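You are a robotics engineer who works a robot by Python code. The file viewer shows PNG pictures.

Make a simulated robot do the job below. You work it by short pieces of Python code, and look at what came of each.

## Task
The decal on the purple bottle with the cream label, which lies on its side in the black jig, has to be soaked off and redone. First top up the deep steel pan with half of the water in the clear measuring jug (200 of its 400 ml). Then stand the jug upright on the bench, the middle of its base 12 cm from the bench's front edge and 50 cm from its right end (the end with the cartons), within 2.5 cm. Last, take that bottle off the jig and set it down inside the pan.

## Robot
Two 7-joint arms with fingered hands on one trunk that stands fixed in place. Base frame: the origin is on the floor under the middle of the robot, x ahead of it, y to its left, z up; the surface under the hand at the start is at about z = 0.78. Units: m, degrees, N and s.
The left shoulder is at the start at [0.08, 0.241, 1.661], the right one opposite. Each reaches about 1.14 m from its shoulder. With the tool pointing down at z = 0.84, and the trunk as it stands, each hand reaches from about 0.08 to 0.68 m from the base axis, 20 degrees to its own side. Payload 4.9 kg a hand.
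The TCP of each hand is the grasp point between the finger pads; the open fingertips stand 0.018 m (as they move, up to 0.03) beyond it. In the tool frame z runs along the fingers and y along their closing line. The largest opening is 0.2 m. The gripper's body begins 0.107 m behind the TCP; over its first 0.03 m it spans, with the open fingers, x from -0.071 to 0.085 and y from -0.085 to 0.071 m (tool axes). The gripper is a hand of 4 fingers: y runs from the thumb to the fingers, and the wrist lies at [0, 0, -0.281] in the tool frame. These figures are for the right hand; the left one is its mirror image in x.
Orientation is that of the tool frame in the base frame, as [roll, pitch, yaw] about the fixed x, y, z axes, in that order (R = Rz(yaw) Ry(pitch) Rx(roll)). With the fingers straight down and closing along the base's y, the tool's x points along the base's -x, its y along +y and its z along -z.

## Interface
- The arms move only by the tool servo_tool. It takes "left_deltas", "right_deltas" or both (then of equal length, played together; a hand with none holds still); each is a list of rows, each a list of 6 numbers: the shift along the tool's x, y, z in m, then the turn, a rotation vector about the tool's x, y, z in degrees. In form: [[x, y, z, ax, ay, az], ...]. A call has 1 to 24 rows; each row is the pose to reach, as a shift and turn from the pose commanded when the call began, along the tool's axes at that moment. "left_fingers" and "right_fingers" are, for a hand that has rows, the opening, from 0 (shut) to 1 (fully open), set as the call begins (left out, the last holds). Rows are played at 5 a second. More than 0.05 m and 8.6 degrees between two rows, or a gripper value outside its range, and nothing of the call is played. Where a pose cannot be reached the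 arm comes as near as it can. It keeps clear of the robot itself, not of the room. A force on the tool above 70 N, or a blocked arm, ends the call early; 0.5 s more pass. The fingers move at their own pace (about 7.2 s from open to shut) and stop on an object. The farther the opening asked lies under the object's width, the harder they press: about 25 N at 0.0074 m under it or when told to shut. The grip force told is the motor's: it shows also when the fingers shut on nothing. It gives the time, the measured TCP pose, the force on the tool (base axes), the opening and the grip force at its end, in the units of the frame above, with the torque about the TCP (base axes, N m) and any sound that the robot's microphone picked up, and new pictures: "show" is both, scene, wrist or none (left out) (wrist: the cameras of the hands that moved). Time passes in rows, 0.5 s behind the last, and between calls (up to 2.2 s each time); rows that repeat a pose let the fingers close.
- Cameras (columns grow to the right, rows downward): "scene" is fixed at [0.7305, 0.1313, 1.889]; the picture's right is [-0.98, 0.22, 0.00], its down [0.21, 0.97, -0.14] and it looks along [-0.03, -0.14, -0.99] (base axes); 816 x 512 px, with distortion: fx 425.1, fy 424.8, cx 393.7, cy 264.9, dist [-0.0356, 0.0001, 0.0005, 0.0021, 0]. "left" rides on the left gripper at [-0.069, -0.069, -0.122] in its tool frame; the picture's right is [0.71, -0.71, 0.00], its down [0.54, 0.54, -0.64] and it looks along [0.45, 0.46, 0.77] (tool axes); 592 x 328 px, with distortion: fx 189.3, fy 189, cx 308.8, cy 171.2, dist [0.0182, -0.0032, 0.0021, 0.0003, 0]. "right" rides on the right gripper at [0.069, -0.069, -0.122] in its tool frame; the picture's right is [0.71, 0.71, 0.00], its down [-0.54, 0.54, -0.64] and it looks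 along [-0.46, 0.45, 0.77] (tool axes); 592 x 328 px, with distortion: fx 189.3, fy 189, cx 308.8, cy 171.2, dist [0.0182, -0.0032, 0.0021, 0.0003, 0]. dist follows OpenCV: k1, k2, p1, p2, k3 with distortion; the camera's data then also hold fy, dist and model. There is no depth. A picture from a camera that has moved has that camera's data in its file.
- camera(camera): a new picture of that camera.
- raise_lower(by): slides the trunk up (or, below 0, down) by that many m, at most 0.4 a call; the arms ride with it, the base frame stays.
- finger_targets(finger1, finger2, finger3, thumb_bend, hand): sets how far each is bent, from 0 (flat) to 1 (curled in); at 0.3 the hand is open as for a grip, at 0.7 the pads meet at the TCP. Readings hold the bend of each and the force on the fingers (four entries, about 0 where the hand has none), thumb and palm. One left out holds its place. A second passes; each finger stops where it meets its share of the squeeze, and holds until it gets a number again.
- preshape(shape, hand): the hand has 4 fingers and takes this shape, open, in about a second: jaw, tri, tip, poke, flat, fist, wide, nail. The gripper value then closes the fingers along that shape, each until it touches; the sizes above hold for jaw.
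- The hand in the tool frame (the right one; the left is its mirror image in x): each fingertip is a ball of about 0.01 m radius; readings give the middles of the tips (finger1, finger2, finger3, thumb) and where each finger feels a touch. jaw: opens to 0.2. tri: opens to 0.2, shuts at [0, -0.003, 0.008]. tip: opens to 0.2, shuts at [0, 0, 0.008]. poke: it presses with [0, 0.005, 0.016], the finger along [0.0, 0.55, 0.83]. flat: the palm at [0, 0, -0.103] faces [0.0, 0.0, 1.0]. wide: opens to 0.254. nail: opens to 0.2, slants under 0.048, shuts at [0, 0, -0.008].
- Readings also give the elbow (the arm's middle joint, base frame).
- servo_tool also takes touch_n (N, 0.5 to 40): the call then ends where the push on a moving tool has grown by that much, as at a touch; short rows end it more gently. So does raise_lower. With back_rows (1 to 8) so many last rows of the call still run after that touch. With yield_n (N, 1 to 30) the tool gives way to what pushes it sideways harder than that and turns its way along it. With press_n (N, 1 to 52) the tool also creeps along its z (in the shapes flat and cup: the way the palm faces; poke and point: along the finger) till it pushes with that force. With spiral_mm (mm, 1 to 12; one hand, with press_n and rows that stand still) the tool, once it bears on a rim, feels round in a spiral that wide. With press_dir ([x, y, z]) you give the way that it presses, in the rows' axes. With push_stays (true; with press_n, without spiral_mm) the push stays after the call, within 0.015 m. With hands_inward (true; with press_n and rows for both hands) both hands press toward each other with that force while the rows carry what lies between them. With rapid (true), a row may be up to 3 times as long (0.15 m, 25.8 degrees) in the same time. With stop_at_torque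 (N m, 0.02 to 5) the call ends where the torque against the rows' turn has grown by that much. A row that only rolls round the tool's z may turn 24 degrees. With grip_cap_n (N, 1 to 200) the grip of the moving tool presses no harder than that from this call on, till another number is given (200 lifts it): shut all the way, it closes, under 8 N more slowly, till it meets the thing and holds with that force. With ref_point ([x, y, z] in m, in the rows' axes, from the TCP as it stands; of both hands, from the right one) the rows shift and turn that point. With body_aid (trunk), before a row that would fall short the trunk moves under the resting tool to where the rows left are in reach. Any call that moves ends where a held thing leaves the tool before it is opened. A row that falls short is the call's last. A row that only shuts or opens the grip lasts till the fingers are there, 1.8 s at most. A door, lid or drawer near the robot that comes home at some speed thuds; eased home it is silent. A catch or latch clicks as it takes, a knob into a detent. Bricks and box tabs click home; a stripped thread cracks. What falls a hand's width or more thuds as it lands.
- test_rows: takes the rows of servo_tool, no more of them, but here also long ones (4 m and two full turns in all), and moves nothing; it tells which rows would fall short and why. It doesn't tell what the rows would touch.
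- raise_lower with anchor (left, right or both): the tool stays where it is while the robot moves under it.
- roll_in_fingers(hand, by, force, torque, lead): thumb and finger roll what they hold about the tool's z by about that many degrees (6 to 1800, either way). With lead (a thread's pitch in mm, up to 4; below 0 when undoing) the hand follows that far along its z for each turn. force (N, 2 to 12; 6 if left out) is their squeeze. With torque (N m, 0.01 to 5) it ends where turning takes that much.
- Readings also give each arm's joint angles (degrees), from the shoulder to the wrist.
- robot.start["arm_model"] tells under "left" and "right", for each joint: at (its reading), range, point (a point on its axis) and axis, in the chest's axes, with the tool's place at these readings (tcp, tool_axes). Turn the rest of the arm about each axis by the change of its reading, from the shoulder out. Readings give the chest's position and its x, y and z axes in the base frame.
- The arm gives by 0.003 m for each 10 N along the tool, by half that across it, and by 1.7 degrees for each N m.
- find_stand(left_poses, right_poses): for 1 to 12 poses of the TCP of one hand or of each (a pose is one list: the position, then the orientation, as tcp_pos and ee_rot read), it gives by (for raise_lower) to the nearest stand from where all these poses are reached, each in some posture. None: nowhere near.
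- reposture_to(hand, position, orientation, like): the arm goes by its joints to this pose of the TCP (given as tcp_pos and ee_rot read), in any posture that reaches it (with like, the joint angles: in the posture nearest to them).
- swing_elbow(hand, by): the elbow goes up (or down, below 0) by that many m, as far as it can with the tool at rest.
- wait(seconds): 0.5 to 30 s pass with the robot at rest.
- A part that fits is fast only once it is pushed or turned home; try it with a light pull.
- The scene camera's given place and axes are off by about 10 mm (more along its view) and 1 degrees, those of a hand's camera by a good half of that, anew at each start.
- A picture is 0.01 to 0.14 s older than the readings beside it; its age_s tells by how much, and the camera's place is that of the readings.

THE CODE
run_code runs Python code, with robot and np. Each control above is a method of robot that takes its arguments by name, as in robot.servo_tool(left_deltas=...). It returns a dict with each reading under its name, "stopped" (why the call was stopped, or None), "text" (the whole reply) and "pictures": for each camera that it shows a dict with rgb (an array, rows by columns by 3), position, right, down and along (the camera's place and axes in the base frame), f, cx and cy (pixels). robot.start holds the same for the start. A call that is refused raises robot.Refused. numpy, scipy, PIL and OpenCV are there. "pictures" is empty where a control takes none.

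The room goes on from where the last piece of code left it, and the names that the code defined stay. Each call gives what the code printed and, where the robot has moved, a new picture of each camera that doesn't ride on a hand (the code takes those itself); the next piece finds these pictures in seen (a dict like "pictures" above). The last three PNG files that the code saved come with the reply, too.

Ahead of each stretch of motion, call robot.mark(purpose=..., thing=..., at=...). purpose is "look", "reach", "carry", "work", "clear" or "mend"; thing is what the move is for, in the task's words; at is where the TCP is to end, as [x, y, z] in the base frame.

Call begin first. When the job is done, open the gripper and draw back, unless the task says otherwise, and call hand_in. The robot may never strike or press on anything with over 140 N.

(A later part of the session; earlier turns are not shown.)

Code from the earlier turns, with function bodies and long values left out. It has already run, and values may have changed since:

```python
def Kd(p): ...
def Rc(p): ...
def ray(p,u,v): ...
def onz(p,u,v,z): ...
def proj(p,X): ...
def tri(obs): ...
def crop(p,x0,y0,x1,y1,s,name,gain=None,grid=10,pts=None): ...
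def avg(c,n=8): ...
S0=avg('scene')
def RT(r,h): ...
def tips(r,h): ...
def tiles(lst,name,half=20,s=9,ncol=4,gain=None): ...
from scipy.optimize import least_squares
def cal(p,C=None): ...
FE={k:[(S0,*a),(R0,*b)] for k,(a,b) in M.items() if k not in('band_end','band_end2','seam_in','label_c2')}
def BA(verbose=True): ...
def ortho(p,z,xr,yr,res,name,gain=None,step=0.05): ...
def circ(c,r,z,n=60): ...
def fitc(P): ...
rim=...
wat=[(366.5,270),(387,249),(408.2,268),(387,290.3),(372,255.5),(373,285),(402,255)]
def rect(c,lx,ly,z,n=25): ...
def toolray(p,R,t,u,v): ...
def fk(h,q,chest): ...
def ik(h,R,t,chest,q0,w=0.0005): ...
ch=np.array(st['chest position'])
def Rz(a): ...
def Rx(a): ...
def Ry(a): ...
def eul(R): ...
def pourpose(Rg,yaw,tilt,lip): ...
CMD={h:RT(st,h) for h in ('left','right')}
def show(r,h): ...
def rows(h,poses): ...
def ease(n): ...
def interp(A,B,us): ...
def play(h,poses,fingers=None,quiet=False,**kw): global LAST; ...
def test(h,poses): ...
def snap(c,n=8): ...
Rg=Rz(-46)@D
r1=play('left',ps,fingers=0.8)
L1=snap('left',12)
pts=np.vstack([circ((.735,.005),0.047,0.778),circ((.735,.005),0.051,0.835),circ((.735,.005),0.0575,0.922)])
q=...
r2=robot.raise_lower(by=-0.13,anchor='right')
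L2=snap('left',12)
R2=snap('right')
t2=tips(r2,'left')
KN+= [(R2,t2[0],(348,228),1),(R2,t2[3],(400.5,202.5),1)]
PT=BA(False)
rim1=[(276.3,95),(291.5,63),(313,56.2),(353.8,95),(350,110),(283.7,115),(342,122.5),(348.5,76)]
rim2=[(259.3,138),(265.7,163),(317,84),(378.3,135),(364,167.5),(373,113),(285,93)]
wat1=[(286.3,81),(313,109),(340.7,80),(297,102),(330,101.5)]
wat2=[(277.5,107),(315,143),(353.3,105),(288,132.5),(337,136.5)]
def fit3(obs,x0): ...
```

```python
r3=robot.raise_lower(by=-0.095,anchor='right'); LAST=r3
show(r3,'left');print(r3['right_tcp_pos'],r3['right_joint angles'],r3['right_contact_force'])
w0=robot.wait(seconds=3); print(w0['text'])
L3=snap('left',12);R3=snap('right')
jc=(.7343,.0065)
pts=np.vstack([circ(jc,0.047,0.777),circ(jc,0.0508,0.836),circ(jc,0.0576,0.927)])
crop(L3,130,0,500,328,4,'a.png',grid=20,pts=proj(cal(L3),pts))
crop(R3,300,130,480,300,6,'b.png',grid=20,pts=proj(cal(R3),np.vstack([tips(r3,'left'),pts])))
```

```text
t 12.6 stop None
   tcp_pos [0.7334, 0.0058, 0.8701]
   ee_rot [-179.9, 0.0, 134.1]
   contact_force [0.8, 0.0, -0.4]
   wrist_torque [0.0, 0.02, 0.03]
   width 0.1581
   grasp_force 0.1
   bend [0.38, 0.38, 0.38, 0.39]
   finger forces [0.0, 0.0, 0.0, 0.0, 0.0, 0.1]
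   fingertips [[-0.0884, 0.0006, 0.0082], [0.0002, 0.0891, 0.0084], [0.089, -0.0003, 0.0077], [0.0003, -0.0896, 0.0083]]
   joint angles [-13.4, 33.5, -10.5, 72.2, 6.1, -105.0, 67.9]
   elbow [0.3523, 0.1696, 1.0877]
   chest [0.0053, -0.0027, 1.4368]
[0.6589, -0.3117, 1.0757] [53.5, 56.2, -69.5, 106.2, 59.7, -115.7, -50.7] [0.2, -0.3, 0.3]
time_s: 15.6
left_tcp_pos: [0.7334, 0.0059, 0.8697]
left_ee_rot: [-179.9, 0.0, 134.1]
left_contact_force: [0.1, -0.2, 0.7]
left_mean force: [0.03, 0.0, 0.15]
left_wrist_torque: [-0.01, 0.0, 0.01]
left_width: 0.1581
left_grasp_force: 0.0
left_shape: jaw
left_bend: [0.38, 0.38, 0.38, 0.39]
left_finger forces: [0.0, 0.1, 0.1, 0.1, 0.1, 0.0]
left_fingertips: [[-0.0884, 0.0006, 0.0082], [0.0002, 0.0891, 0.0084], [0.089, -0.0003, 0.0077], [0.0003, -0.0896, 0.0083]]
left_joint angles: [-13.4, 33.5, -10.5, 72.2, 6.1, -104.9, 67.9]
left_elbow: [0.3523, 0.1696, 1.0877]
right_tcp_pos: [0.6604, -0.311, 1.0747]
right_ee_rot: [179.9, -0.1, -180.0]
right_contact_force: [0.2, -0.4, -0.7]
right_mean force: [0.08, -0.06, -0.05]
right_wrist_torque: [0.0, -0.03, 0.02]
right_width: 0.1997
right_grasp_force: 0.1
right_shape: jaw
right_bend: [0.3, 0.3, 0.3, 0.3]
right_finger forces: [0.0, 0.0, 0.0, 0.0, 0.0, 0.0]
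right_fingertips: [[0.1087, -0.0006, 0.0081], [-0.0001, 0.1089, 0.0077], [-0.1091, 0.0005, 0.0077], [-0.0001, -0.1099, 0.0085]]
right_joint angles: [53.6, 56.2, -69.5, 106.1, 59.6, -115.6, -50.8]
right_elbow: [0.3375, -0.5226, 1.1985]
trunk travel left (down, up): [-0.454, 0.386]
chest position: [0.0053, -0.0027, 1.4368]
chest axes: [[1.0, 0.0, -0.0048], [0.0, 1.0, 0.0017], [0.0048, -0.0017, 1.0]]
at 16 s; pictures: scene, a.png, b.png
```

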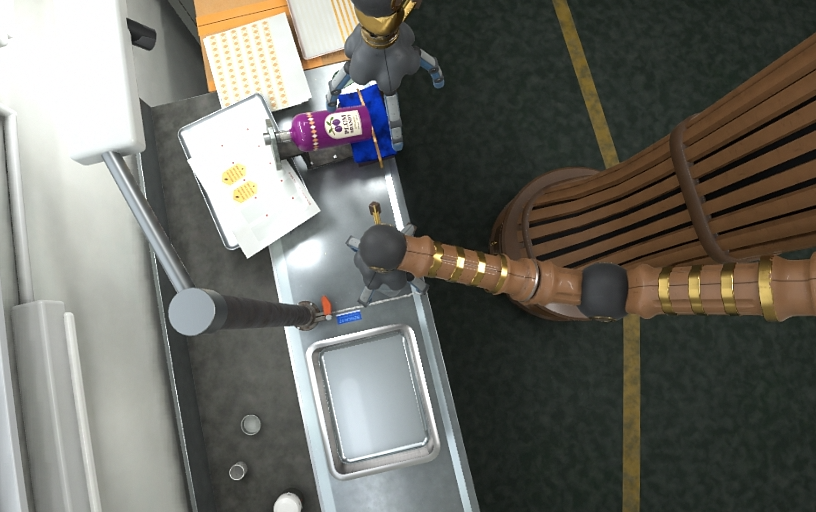

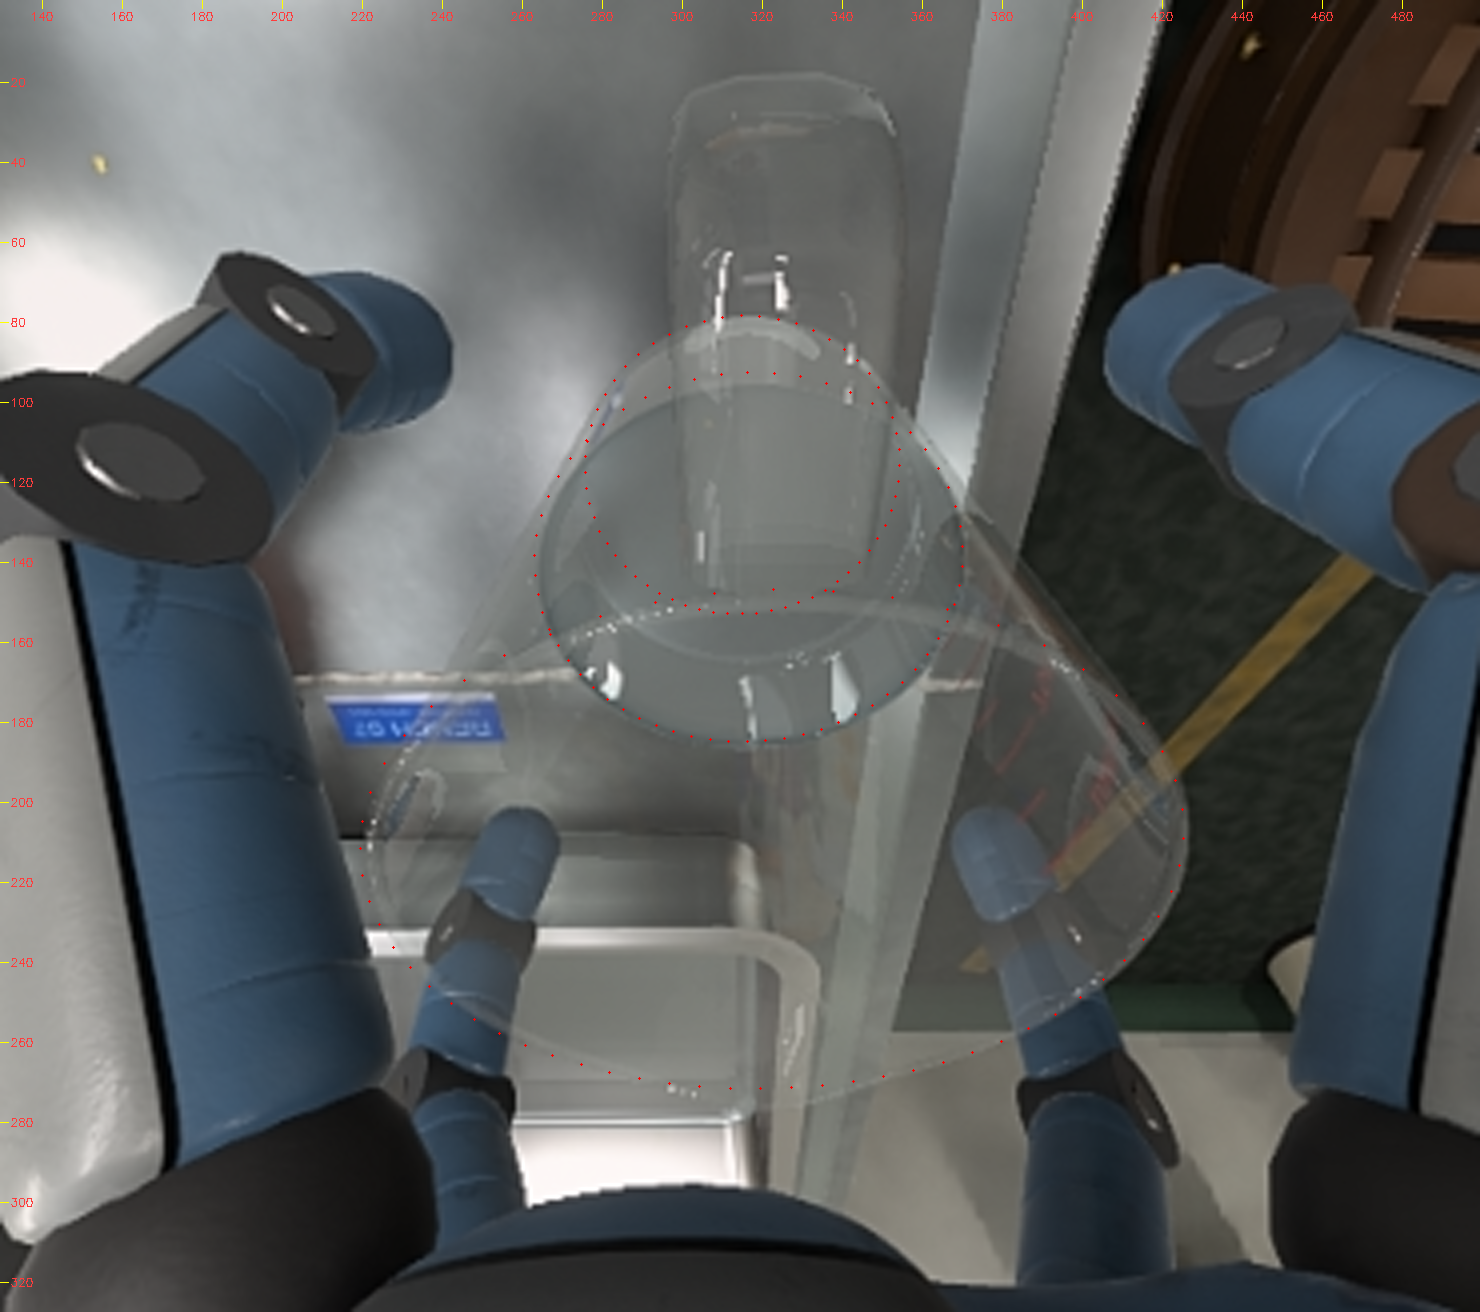

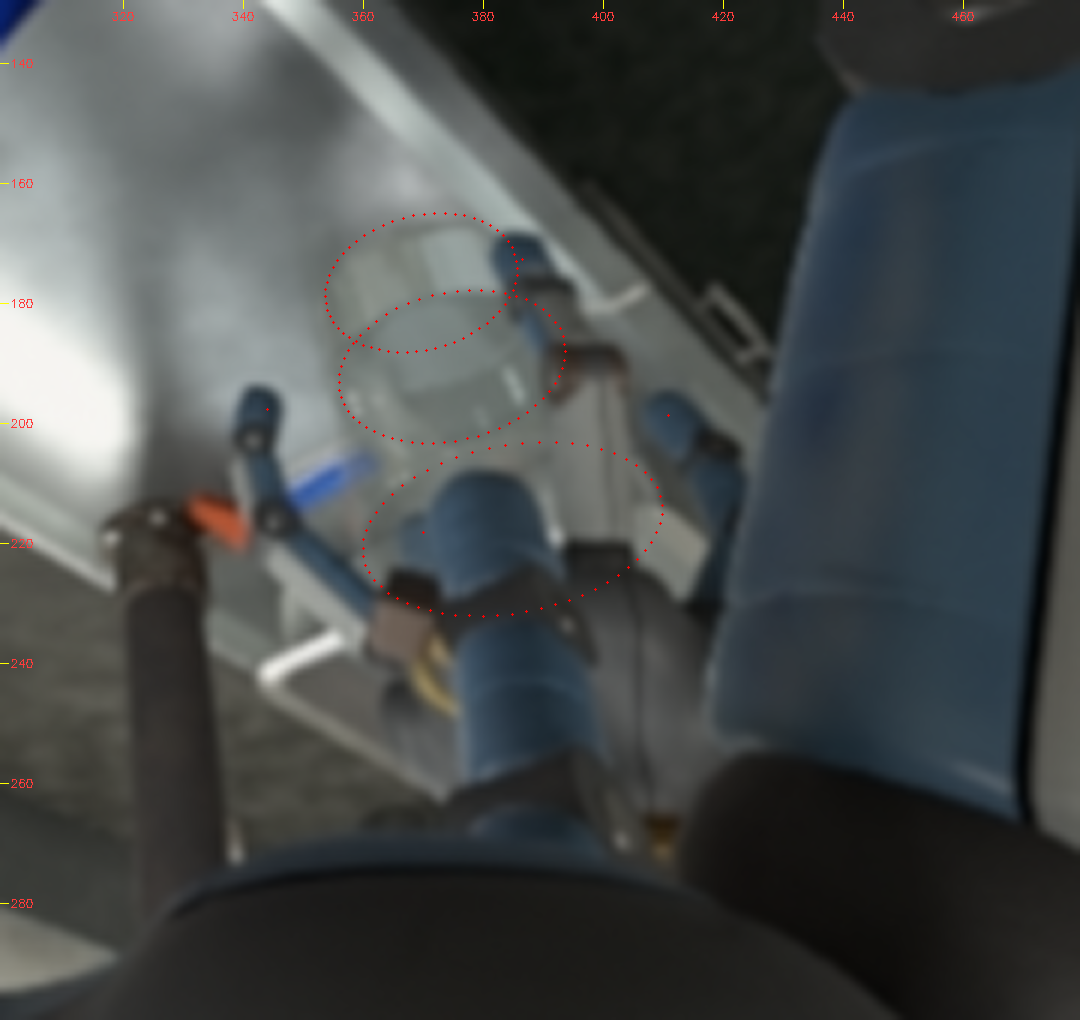

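```python
CMD['left']=(Rg,np.array([0.7338,0.0056,0.8695]))
r4=play('left',[CMD['left']]*4,fingers=0.0)
print(r4['text'])
L4=snap('left',12);R4=snap('right')
crop(L4,130,0,500,328,4,'a.png',grid=20,pts=proj(cal(L4),pts))
crop(R4,300,130,480,300,6,'b.png',grid=20)
```

```text
t 19.4 stop None
   tcp_pos [0.7316, 0.0053, 0.8698]
   ee_rot [-179.9, 0.0, 134.1]
   contact_force [-1.0, -0.2, 0.1]
   wrist_torque [0.05, -0.02, -0.02]
   width 0.1032
   grasp_force 24.8
   bend [0.49, 0.48, 0.5, 0.5]
   finger forces [20.7, 22.2, 20.4, 0.1, 21.7, 0.0]
   fingertips [[-0.0612, 0.0003, 0.0083], [0.0002, 0.0661, 0.0085], [0.0614, -0.0001, 0.0081], [0.0002, -0.0585, 0.0079]]
   joint angles [-13.4, 33.4, -10.6, 72.2, 6.0, -104.9, 67.9]
   elbow [0.3508, 0.1668, 1.0852]
   chest [0.0055, -0.0028, 1.4368]
  * left_mean force [0.12, -0.21, 0.04]
  * left_touch [[-0.0558, 0.001, 0.007], [-0.0005, 0.0593, 0.0067], [0.0553, 0.0008, 0.0071], [-0.001, -0.052, 0.0071]]
  * right_mean force [0.06, -0.07, -0.11]
  * left joints allow a turn about the tool's z of [270.0, -120.0]
time_s: 19.4
left_tcp_pos: [0.7316, 0.0053, 0.8698]
left_ee_rot: [-179.9, 0.0, 134.1]
left_contact_force: [-1.0, -0.2, 0.1]
left_mean force: [0.12, -0.21, 0.04]
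left_wrist_torque: [0.05, -0.02, -0.02]
left_width: 0.1032
left_grasp_force: 24.8
left_shape: jaw
left_bend: [0.49, 0.48, 0.5, 0.5]
left_finger forces: [20.7, 22.2, 20.4, 0.1, 21.7, 0.0]
left_fingertips: [[-0.0612, 0.0003, 0.0083], [0.0002, 0.0661, 0.0085], [0.0614, -0.0001, 0.0081], [0.0002, -0.0585, 0.0079]]
left_touch: [[-0.0558, 0.001, 0.007], [-0.0005, 0.0593, 0.0067], [0.0553, 0.0008, 0.0071], [-0.001, -0.052, 0.0071]]
left_joint angles: [-13.4, 33.4, -10.6, 72.2, 6.0, -104.9, 67.9]
left_elbow: [0.3508, 0.1668, 1.0852]
right_tcp_pos: [0.6605, -0.311, 1.0747]
right_ee_rot: [179.9, -0.1, -180.0]
right_contact_force: [-0.6, -0.1, 0.5]
right_mean force: [0.06, -0.07, -0.11]
right_wrist_torque: [-0.01, 0.01, 0.02]
right_width: 0.1997
right_grasp_force: 0.0
right_shape: jaw
right_bend: [0.3, 0.3, 0.3, 0.3]
right_finger forces: [0.1, 0.0, 0.0, 0.0, 0.0, 0.0]
right_fingertips: [[0.1087, -0.0006, 0.0081], [-0.0001, 0.1089, 0.0077], [-0.1091, 0.0005, 0.0077], [-0.0001, -0.1099, 0.0085]]
right_joint angles: [53.6, 56.2, -69.5, 106.1, 59.7, -115.6, -50.8]
right_elbow: [0.3375, -0.5226, 1.1985]
left joints allow a turn about the tool's z of: [270.0, -120.0]
trunk travel left (down, up): [-0.454, 0.386]
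chest position: [0.0055, -0.0028, 1.4368]
chest axes: [[1.0, 0.0, -0.0049], [0.0, 1.0, 0.0018], [0.0049, -0.0018, 1.0]]
at 19 s; pictures: scene, a.png, b.png
```

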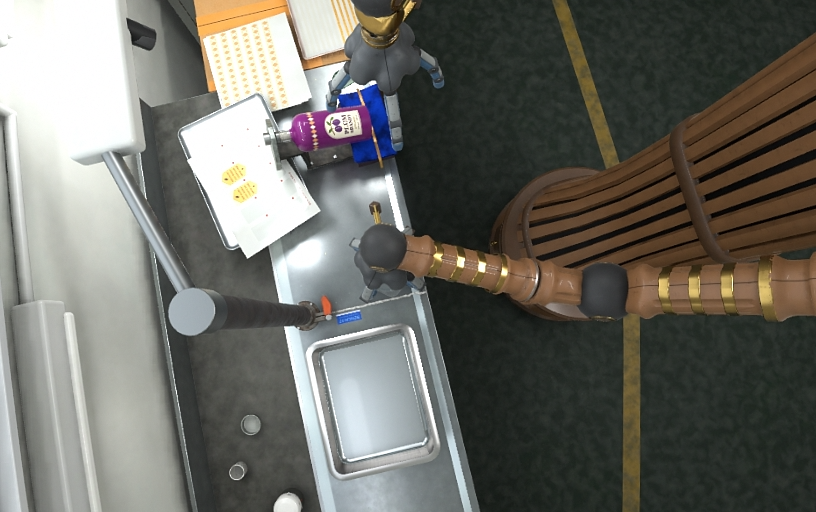

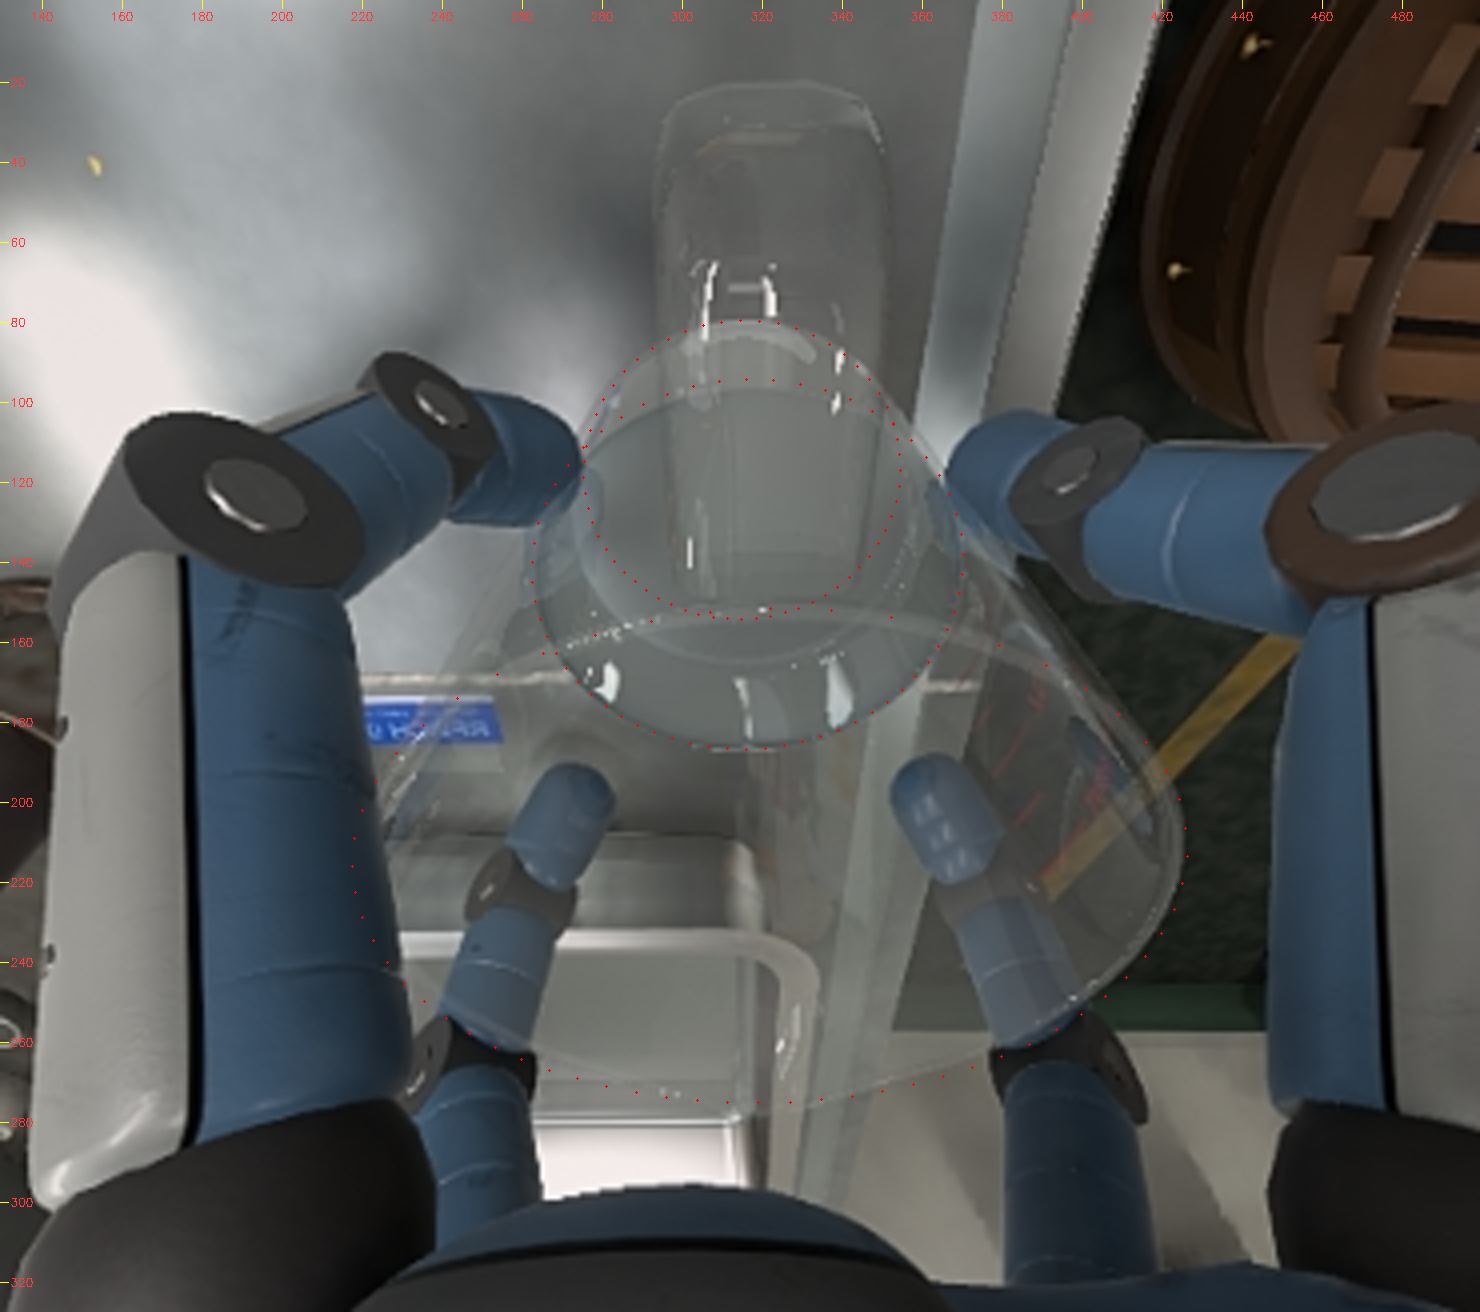

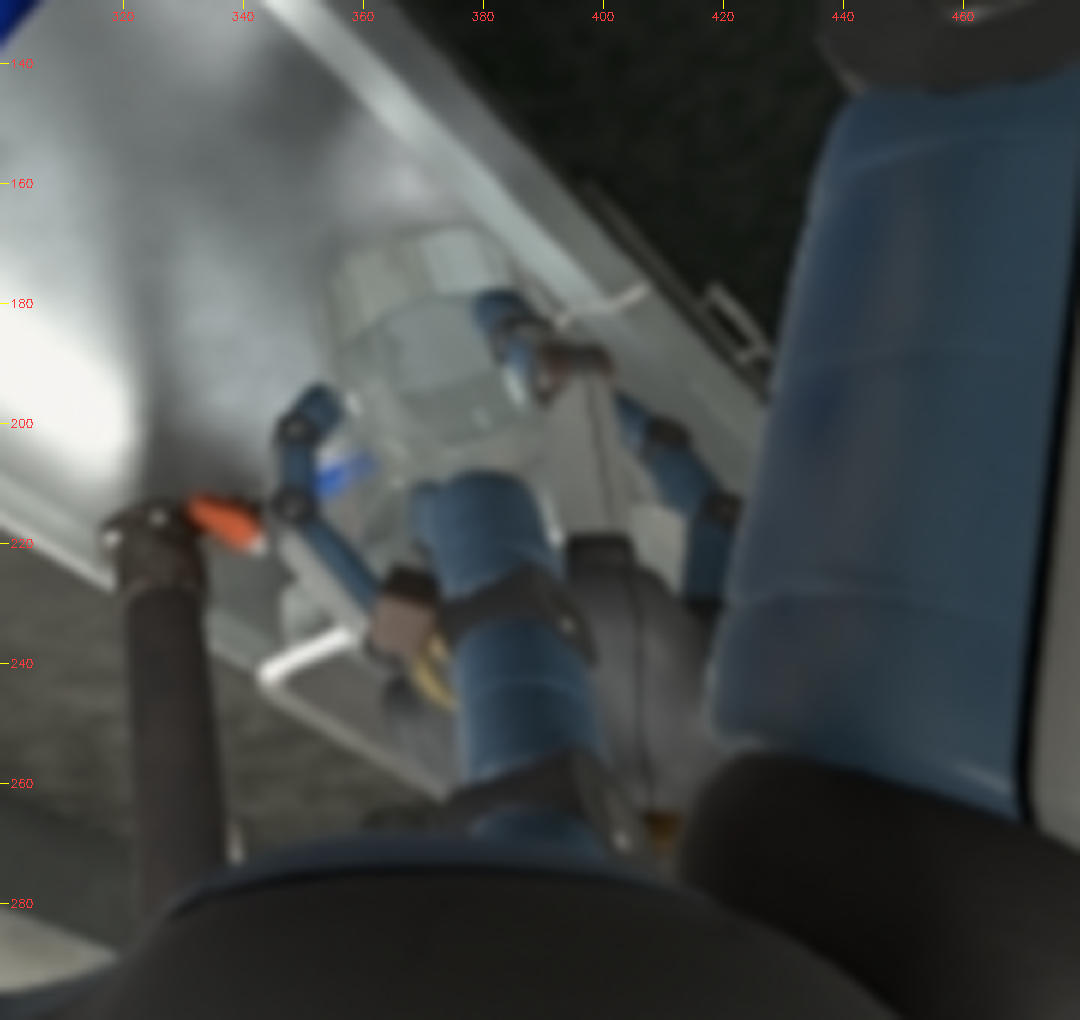

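```python
def vol(tilt,rl,zl=0.149,r0=0.047,r1=0.0555,z0=0.005,H=0.150):
    z=np.linspace(z0,H,600); r=r0+(r1-r0)*(z-z0)/(H-z0); t=np.radians(tilt)
    y=rl-(zl-z)/np.tan(t); c=np.clip(y/r,-1,1)
    return np.trapz(r*r*(np.arccos(c)-c*np.sqrt(1-c*c)),z)*1e6 if hasattr(np,'trapz') else np.trapezoid(r*r*(np.arccos(c)-c*np.sqrt(1-c*c)),z)*1e6
for t in range(48,80,2): print(t,round(vol(t,0.0555)),round(vol(t,0.064)),round(vol(t,0.072)))
# jug frame: origin at base centre, y toward the spout
TG=np.array([0.7338,0.0056,0.8695]); JB=TG+Rg@np.array([0,0.0038,0.0925]); RJ0=Rz(-1)
def tool_of(RJ,base): return RJ@RJ0.T@Rg, np.array(base)+RJ@RJ0.T@(TG-JB)
LIPJ=np.array([0,0.073,0.149])
def jugpose(yaw,tilt,lip):
    RJ=Rz(yaw)@Rx(-tilt); return RJ,np.array(lip)-RJ@LIPJ
body=np.vstack([circ((0,0),.048,0),circ((0,0),.053,.075),circ((0,0),.058,.15)])
hand=np.vstack([[[a*rr_,b*rr_,z] for a,b in((1,0),(0,1),(-1,0),(0,-1)) for rr_,z in((.072,.015),(.092,-.015),(.1,-.058))],circ((0,0),.09,-.11),circ((0,0),.09,-.15),circ((0,0),.055,-.281)])
YAW=30; LXY=np.array([0.815,0.335])
def lipz(t):
    RJ,b=jugpose(YAW,t,[0,0,0]); return 0.872-(body@RJ.T+b)[:,2].min()
q=np.array(r4['left_joint angles']); c2=np.array(r4['chest position'])
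for t in (0,15,30,45,55,65,75):
    RJ,b=jugpose(YAW,t,[*LXY,lipz(t)]); R,tt=tool_of(RJ,b); q,e=ik('left',R,tt,c2,q)
    B=body@RJ.T+b;Hn=hand@R.T+tt
    print(t,round(lipz(t),3),b.round(3),tt.round(3),q.round(),round(e,4),'handlow',Hn[:,2].min().round(3),'post',np.hypot(*(np.vstack([B,Hn])[:,:2]-[.963,.068]).T).min().round(3))
```

```text
48 648 569 496
50 613 528 451
52 574 485 403
54 533 439 356
56 489 392 310
58 444 347 266
60 400 303 225
62 356 262 186
64 314 222 151
66 274 185 118
68 236 150 89
70 199 118 63
72 165 89 41
74 132 63 24
76 102 41 10
78 75 23 2
0 1.021 [0.851 0.272 0.872] [0.851 0.268 0.964] [   4.   49.   -3.   57.    2. -106.   74.] 0.0 handlow 0.949 post 0.14
15 1.009 [0.87  0.241 0.884] [0.857 0.258 0.974] [   4.   45.    3.   65.   12. -103.   71.] 0.0 handlow 0.947 post 0.15
30 0.989 [0.884 0.216 0.896] [0.86  0.252 0.977] [  5.  41.  10.  69.  23. -99.  67.] 0.0 handlow 0.939 post 0.126
45 0.96 [0.893 0.199 0.906] [0.859 0.253 0.973] [  6.  37.  16.  69.  35. -95.  62.] 0.0 handlow 0.927 post 0.114
55 0.937 [0.897 0.193 0.911] [0.858 0.256 0.967] [  6.  35.  21.  67.  43. -92.  56.] 0.0 handlow 0.916 post 0.114
65 0.912 [0.898 0.191 0.916] [0.854 0.262 0.957] [  7.  35.  25.  62.  51. -90.  49.] 0.0 handlow 0.904 post 0.119
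75 0.886 [0.896 0.194 0.918] [0.85  0.269 0.945] [  9.  35.  29.  53.  59. -90.  40.] 0.0 handlow 0.886 post 0.13
at 19 s; pictures: none, as the robot has not moved
```

```python
def ss(u,a=0,b=1):
    u=np.clip((u-a)/(b-a),0,1); return u*u*(3-2*u)
LXY=np.array([0.81,0.335])
RJ,b=jugpose(YAW,0,[*LXY,lipz(0)+0.008]); Re,te=tool_of(RJ,b)
ps=[];A=CMD['left']
for u in np.arange(1,23)/22:
    R=interp(A,(Re,te),[ss(u,.2,1)])[0][0]
    ps.append((R,A[1]+(te-A[1])*np.array([ss(u,.35,1),ss(u,.25,1),ss(u,0,.5)])))
print(np.array([p[1] for p in ps]).round(3))
robot.mark(purpose='carry',thing='clear measuring jug',at=[float(x) for x in te])
r5=play('left',ps)
w1=robot.wait(seconds=6); show(w1,'left')
L5=snap('left',12);R5=snap('right');S5=snap('scene')
crop(L5,130,0,500,328,4,'a.png',grid=20)
```

```text
[[0.734 0.006 0.872]
 [0.734 0.006 0.878]
 [0.734 0.006 0.888]
 [0.734 0.006 0.9  ]
 [0.734 0.006 0.914]
 [0.734 0.006 0.928]
 [0.734 0.012 0.942]
 [0.734 0.022 0.954]
 [0.736 0.036 0.964]
 [0.742 0.054 0.97 ]
 [0.749 0.074 0.972]
 [0.758 0.096 0.972]
 [0.768 0.119 0.972]
 [0.78  0.143 0.972]
 [0.791 0.166 0.972]
 [0.803 0.189 0.972]
 [0.814 0.21  0.972]
 [0.824 0.229 0.972]
 [0.833 0.245 0.972]
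 [0.84  0.257 0.972]
 [0.844 0.265 0.972]
 [0.846 0.268 0.972]]
t 24.6 stop None
   tcp_pos [0.8442, 0.2673, 0.9745]
   ee_rot [179.9, -0.2, 164.6]
   contact_force [-0.1, 0.8, -5.9]
   wrist_torque [0.01, 0.01, -0.04]
   width 0.1029
   grasp_force 24.6
   bend [0.49, 0.48, 0.5, 0.5]
   finger forces [21.6, 25.1, 21.8, 0.0, 20.2, 0.0]
   fingertips [[-0.0614, 0.0009, 0.0079], [0.0002, 0.0661, 0.0085], [0.0614, -0.0001, 0.0081], [0.0004, -0.0583, 0.0071]]
   joint angles [12.4, 48.6, -20.8, 62.1, 16.1, -107.8, 81.4]
   elbow [0.4374, 0.3019, 1.1683]
   chest [0.0084, -0.0006, 1.4365]
  * left_touch [[-0.056, 0.0016, 0.007], [-0.0002, 0.0603, 0.007], [0.0554, 0.0018, 0.0077], [-0.001, -0.052, 0.0073]]
  * left joints allow a turn about the tool's z of [270.0, -100.0]
t 30.6 stop None
   tcp_pos [0.8441, 0.2673, 0.9745]
   ee_rot [179.9, -0.2, 164.6]
   contact_force [-0.4, 0.6, -4.6]
   wrist_torque [-0.03, 0.01, 0.0]
   width 0.1026
   grasp_force 24.8
   bend [0.49, 0.47, 0.5, 0.5]
   finger forces [21.8, 26.3, 22.2, 0.0, 19.5, 0.1]
   fingertips [[-0.0614, 0.0009, 0.0079], [0.0002, 0.0661, 0.0085], [0.0611, 0.0009, 0.0083], [0.0001, -0.0576, 0.0084]]
   joint angles [12.4, 48.6, -20.8, 62.1, 16.1, -107.8, 81.4]
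   elbow [0.4374, 0.3019, 1.1683]
   chest [0.0084, -0.0006, 1.4365]
  * left_mean force [0.09, 0.09, -5.56]
  * left_touch [[-0.0561, 0.0013, 0.0065], [-0.0004, 0.06, 0.0062], [0.0553, 0.001, 0.0072], [-0.0009, -0.0522, 0.007]]
  * right_mean force [-0.04, -0.13, -0.07]
at 31 s; pictures: scene, a.png
```

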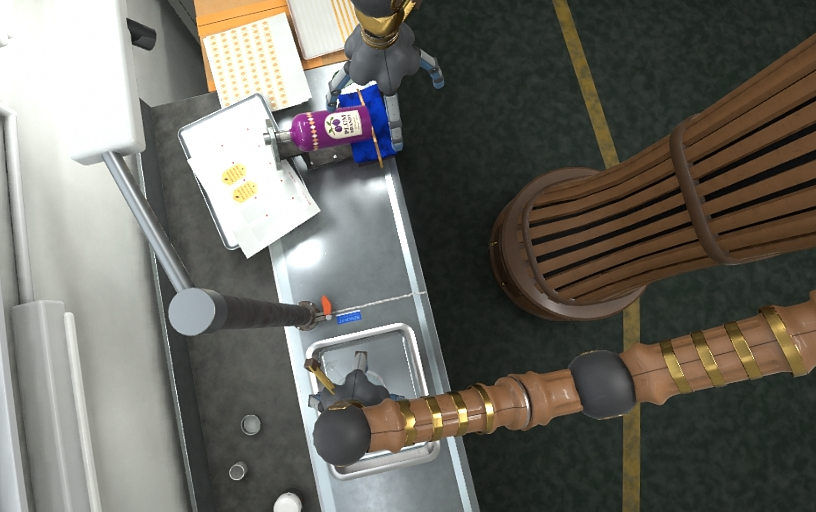

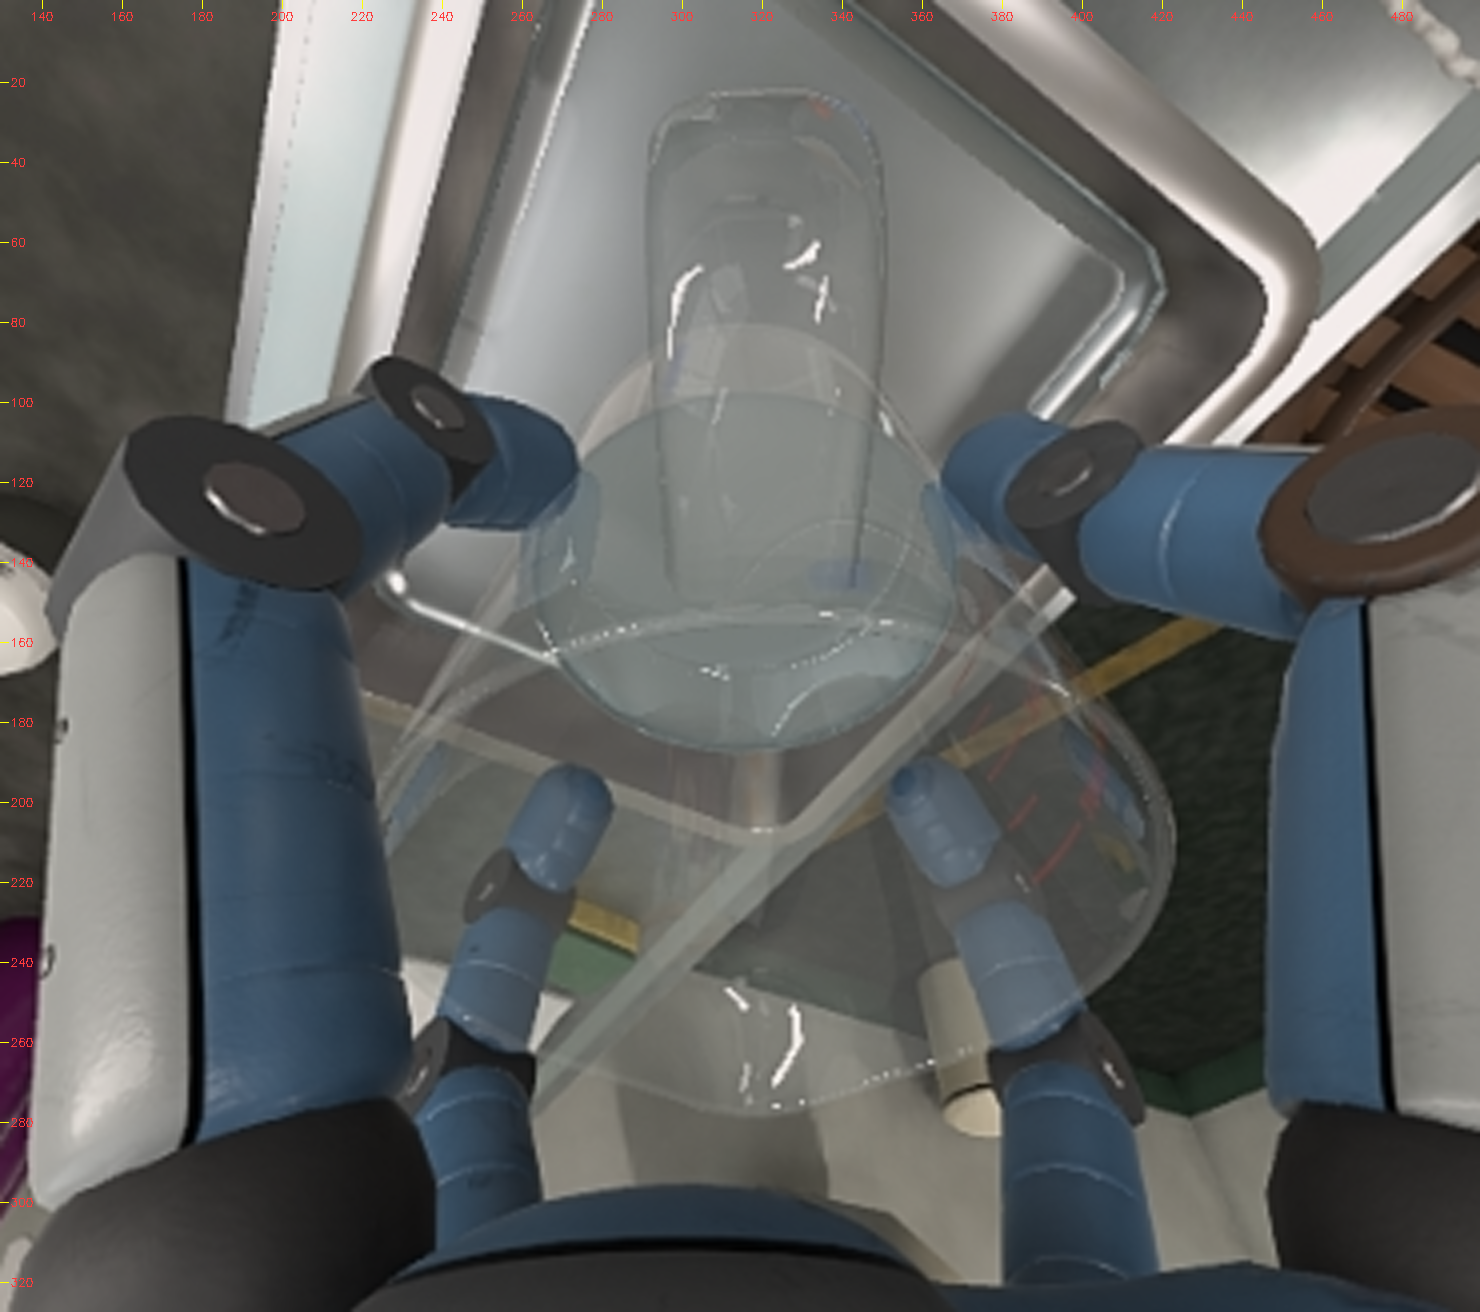

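```python
def pp(t): return tool_of(*jugpose(YAW,t,[*LXY,lipz(t)+0.008*max(0,1-t/45)-0.004*min(1,t/45)]))
TILT=0
def tilt_to(t,n,hold=0,**kw):
    global TILT
    ps=[pp(TILT+(t-TILT)*u) for u in ease(n)]; ps+= [ps[-1]]*hold
    r=play('left',ps,**kw); TILT=t; return r
robot.mark(purpose='work',thing='clear measuring jug: pour half into the deep steel pan',at=[float(x) for x in pp(61)[1]])
r6=tilt_to(48,22)
L6=snap('left',6);R6=snap('right',4);S6=snap('scene',6)
crop(L6,130,0,500,328,4,'a.png',grid=20)
crop(S6,280,290,480,490,6,'b.png',grid=20)
crop(R6,320,190,440,290,9,'c.png',grid=20)
```

```text
t 35.2 stop None
   tcp_pos [0.8516, 0.2523, 0.9666]
   ee_rot [-142.2, 31.7, 175.7]
   contact_force [-0.3, 0.2, -5.9]
   wrist_torque [0.08, 0.1, -0.02]
   width 0.1022
   grasp_force 25.0
   bend [0.49, 0.47, 0.49, 0.51]
   finger forces [22.0, 26.1, 23.4, 0.1, 16.9, 0.0]
   fingertips [[-0.0614, 0.0018, 0.008], [0.0008, 0.0673, 0.0078], [0.0619, 0.0023, 0.0081], [0.0001, -0.0565, 0.0084]]
   joint angles [17.7, 33.6, -2.5, 72.3, 47.3, -90.0, 66.1]
   elbow [0.3497, 0.3258, 1.0858]
   chest [0.0081, -0.0013, 1.4364]
  * left_touch [[-0.0562, 0.0037, 0.008], [0.0004, 0.0606, 0.0068], [0.0552, 0.0036, 0.008], [-0.0005, -0.0497, 0.0069]]
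  * left joints allow a turn about the tool's z of [240.0, -110.0]
at 36 s; pictures: scene, a.png, b.png, c.png
```

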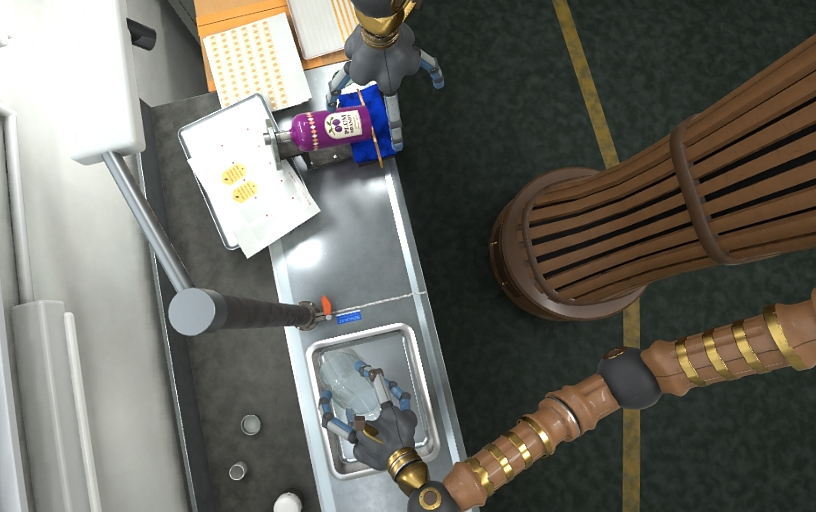

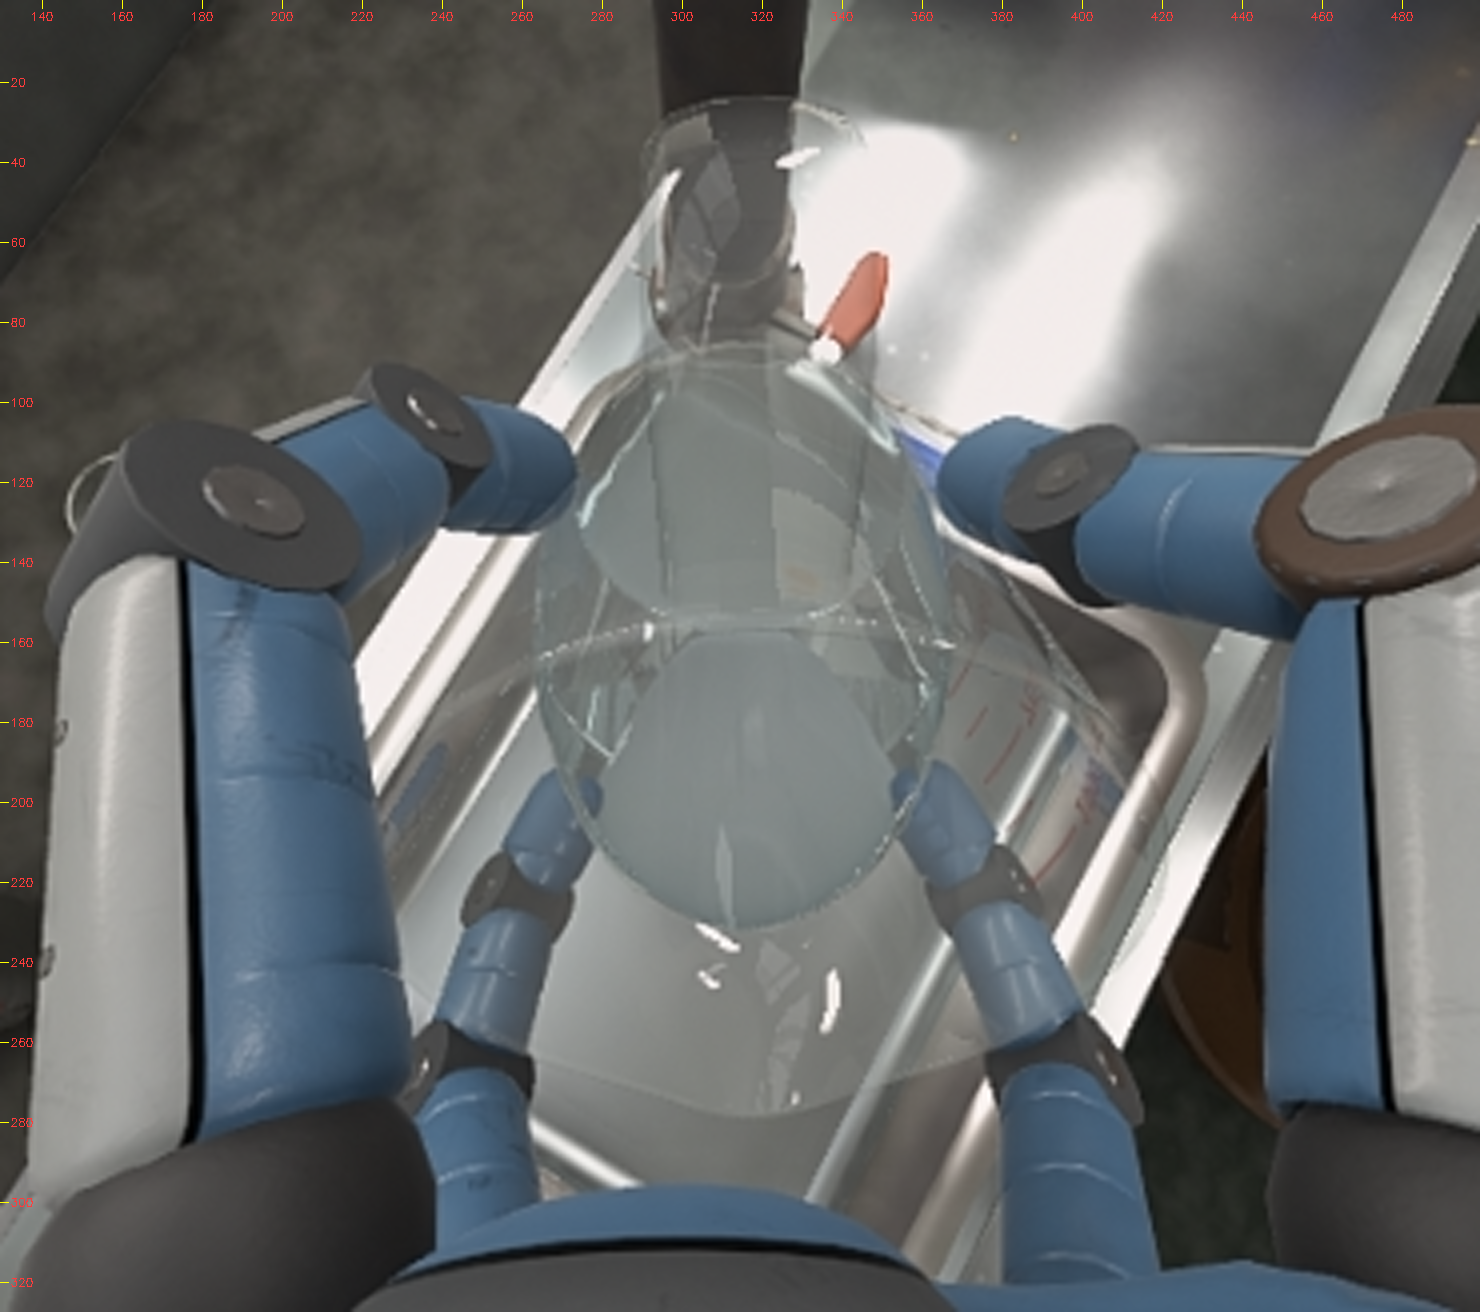

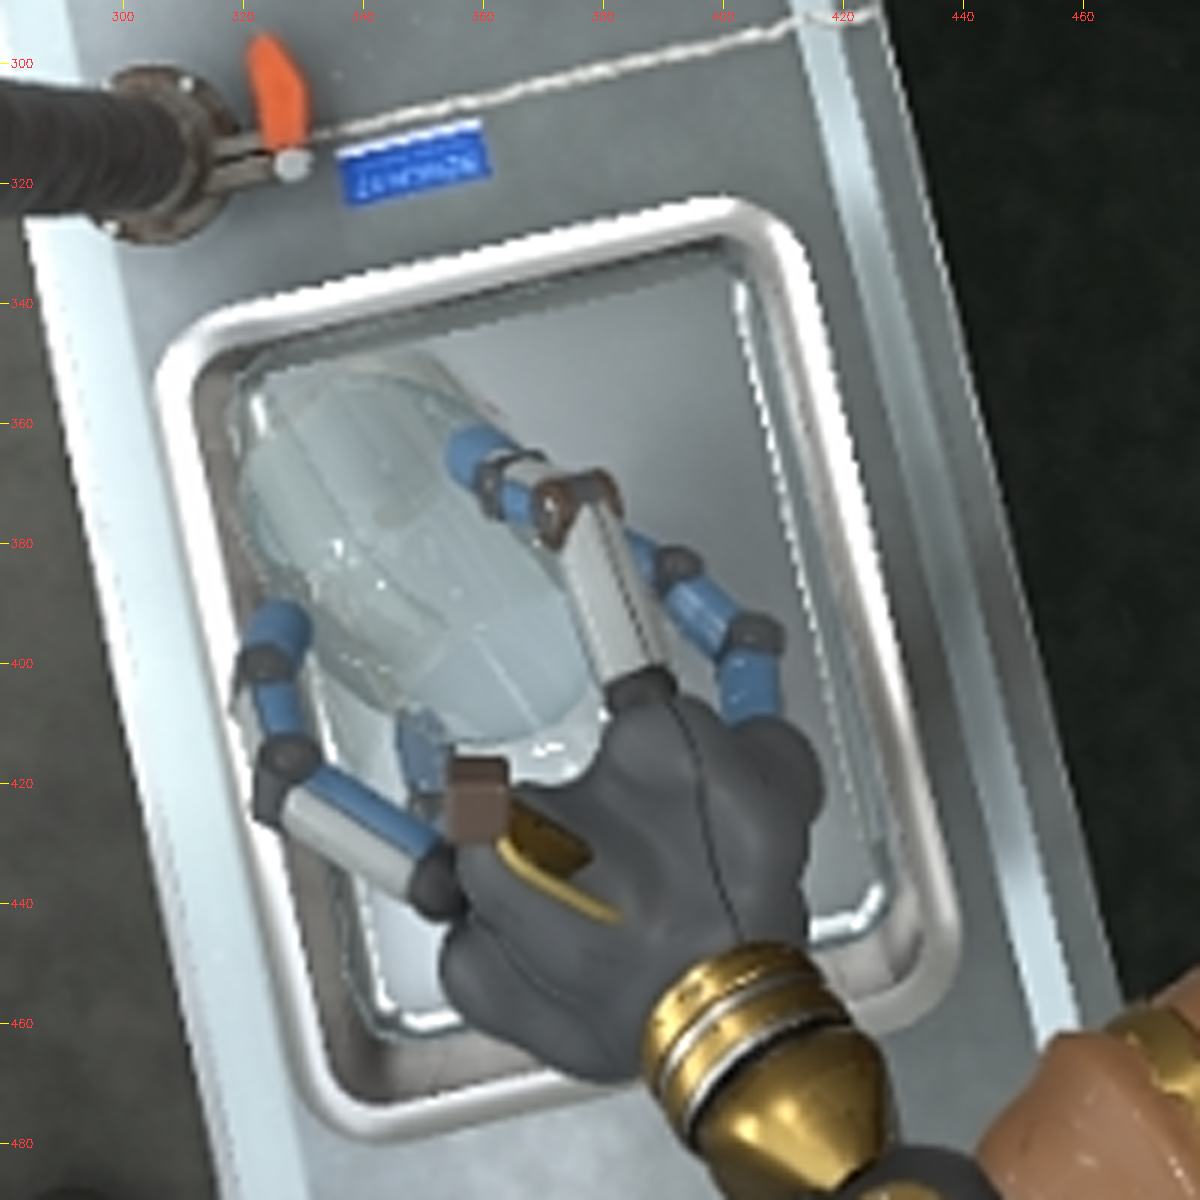

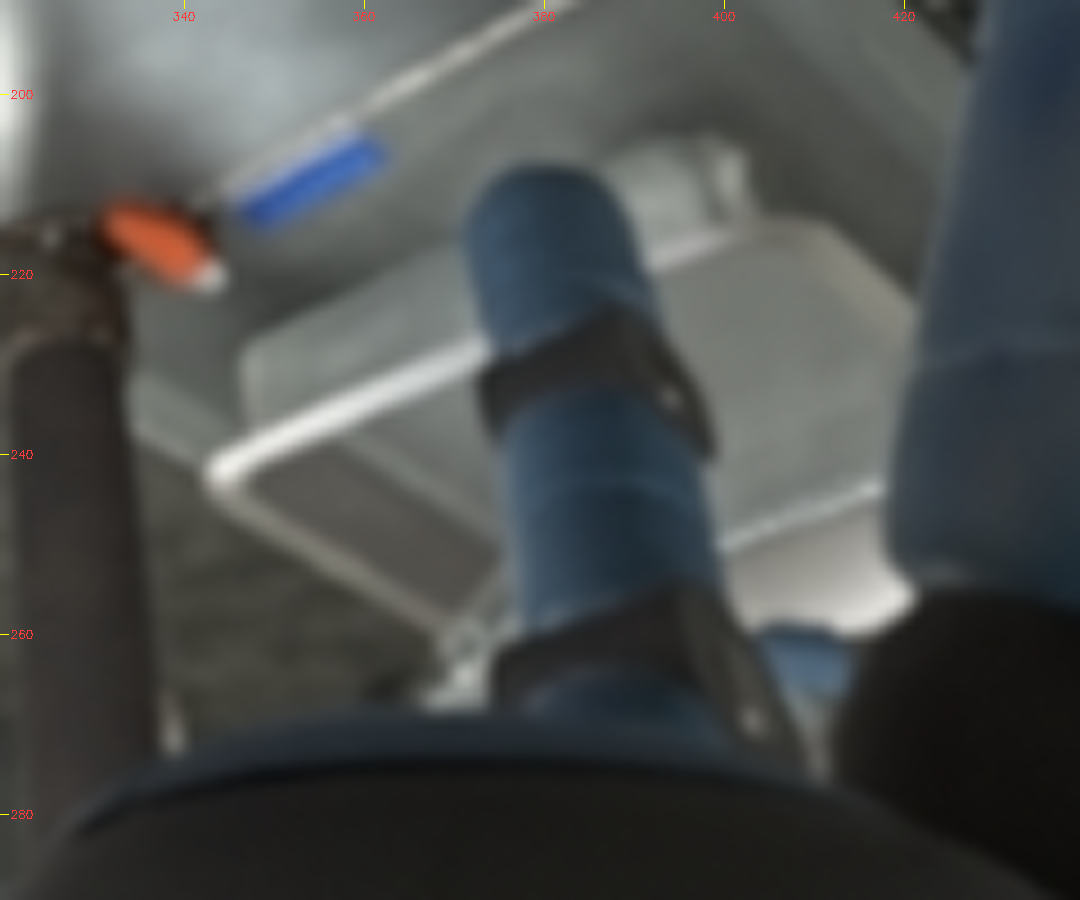

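```python
r7=tilt_to(58,16,show='wrist')
p=r7['pictures']['left']; crop(p,200,60,440,328,3,'b.png',grid=20)
w=robot.wait(seconds=3); print(w['time_s'],w['left_mean force'],w['left_wrist_torque'],[k for k in w if 'sound' in k])
L7=snap('left',6);S7=snap('scene',6)
crop(L7,130,0,500,328,4,'a.png',grid=20)
```

```text
t 39.6 stop None
   tcp_pos [0.8503, 0.2574, 0.9598]
   ee_rot [-131.2, 36.7, -178.1]
   contact_force [0.2, -0.2, -6.0]
   wrist_torque [0.09, 0.05, 0.0]
   width 0.102
   grasp_force 25.2
   bend [0.49, 0.47, 0.49, 0.51]
   finger forces [22.2, 26.3, 23.7, 0.0, 16.8, 0.0]
   fingertips [[-0.0614, 0.0018, 0.008], [0.0, 0.068, 0.0079], [0.0619, 0.0023, 0.0081], [0.0, -0.0571, 0.0068]]
   joint angles [18.1, 31.8, 1.5, 68.6, 56.1, -87.0, 59.1]
   elbow [0.3389, 0.3245, 1.0811]
   chest [0.008, -0.0012, 1.4364]
  * left_touch [[-0.0565, 0.0038, 0.0072], [0.0008, 0.0617, 0.0075], [0.0544, 0.0043, 0.0069], [-0.0008, -0.0497, 0.0071]]
  * left joints allow a turn about the tool's z of [230.0, -120.0]
43.4 [0.04, 0.01, -5.06] [0.06, 0.06, -0.02] []
at 48 s; pictures: scene, b.png, a.png
```

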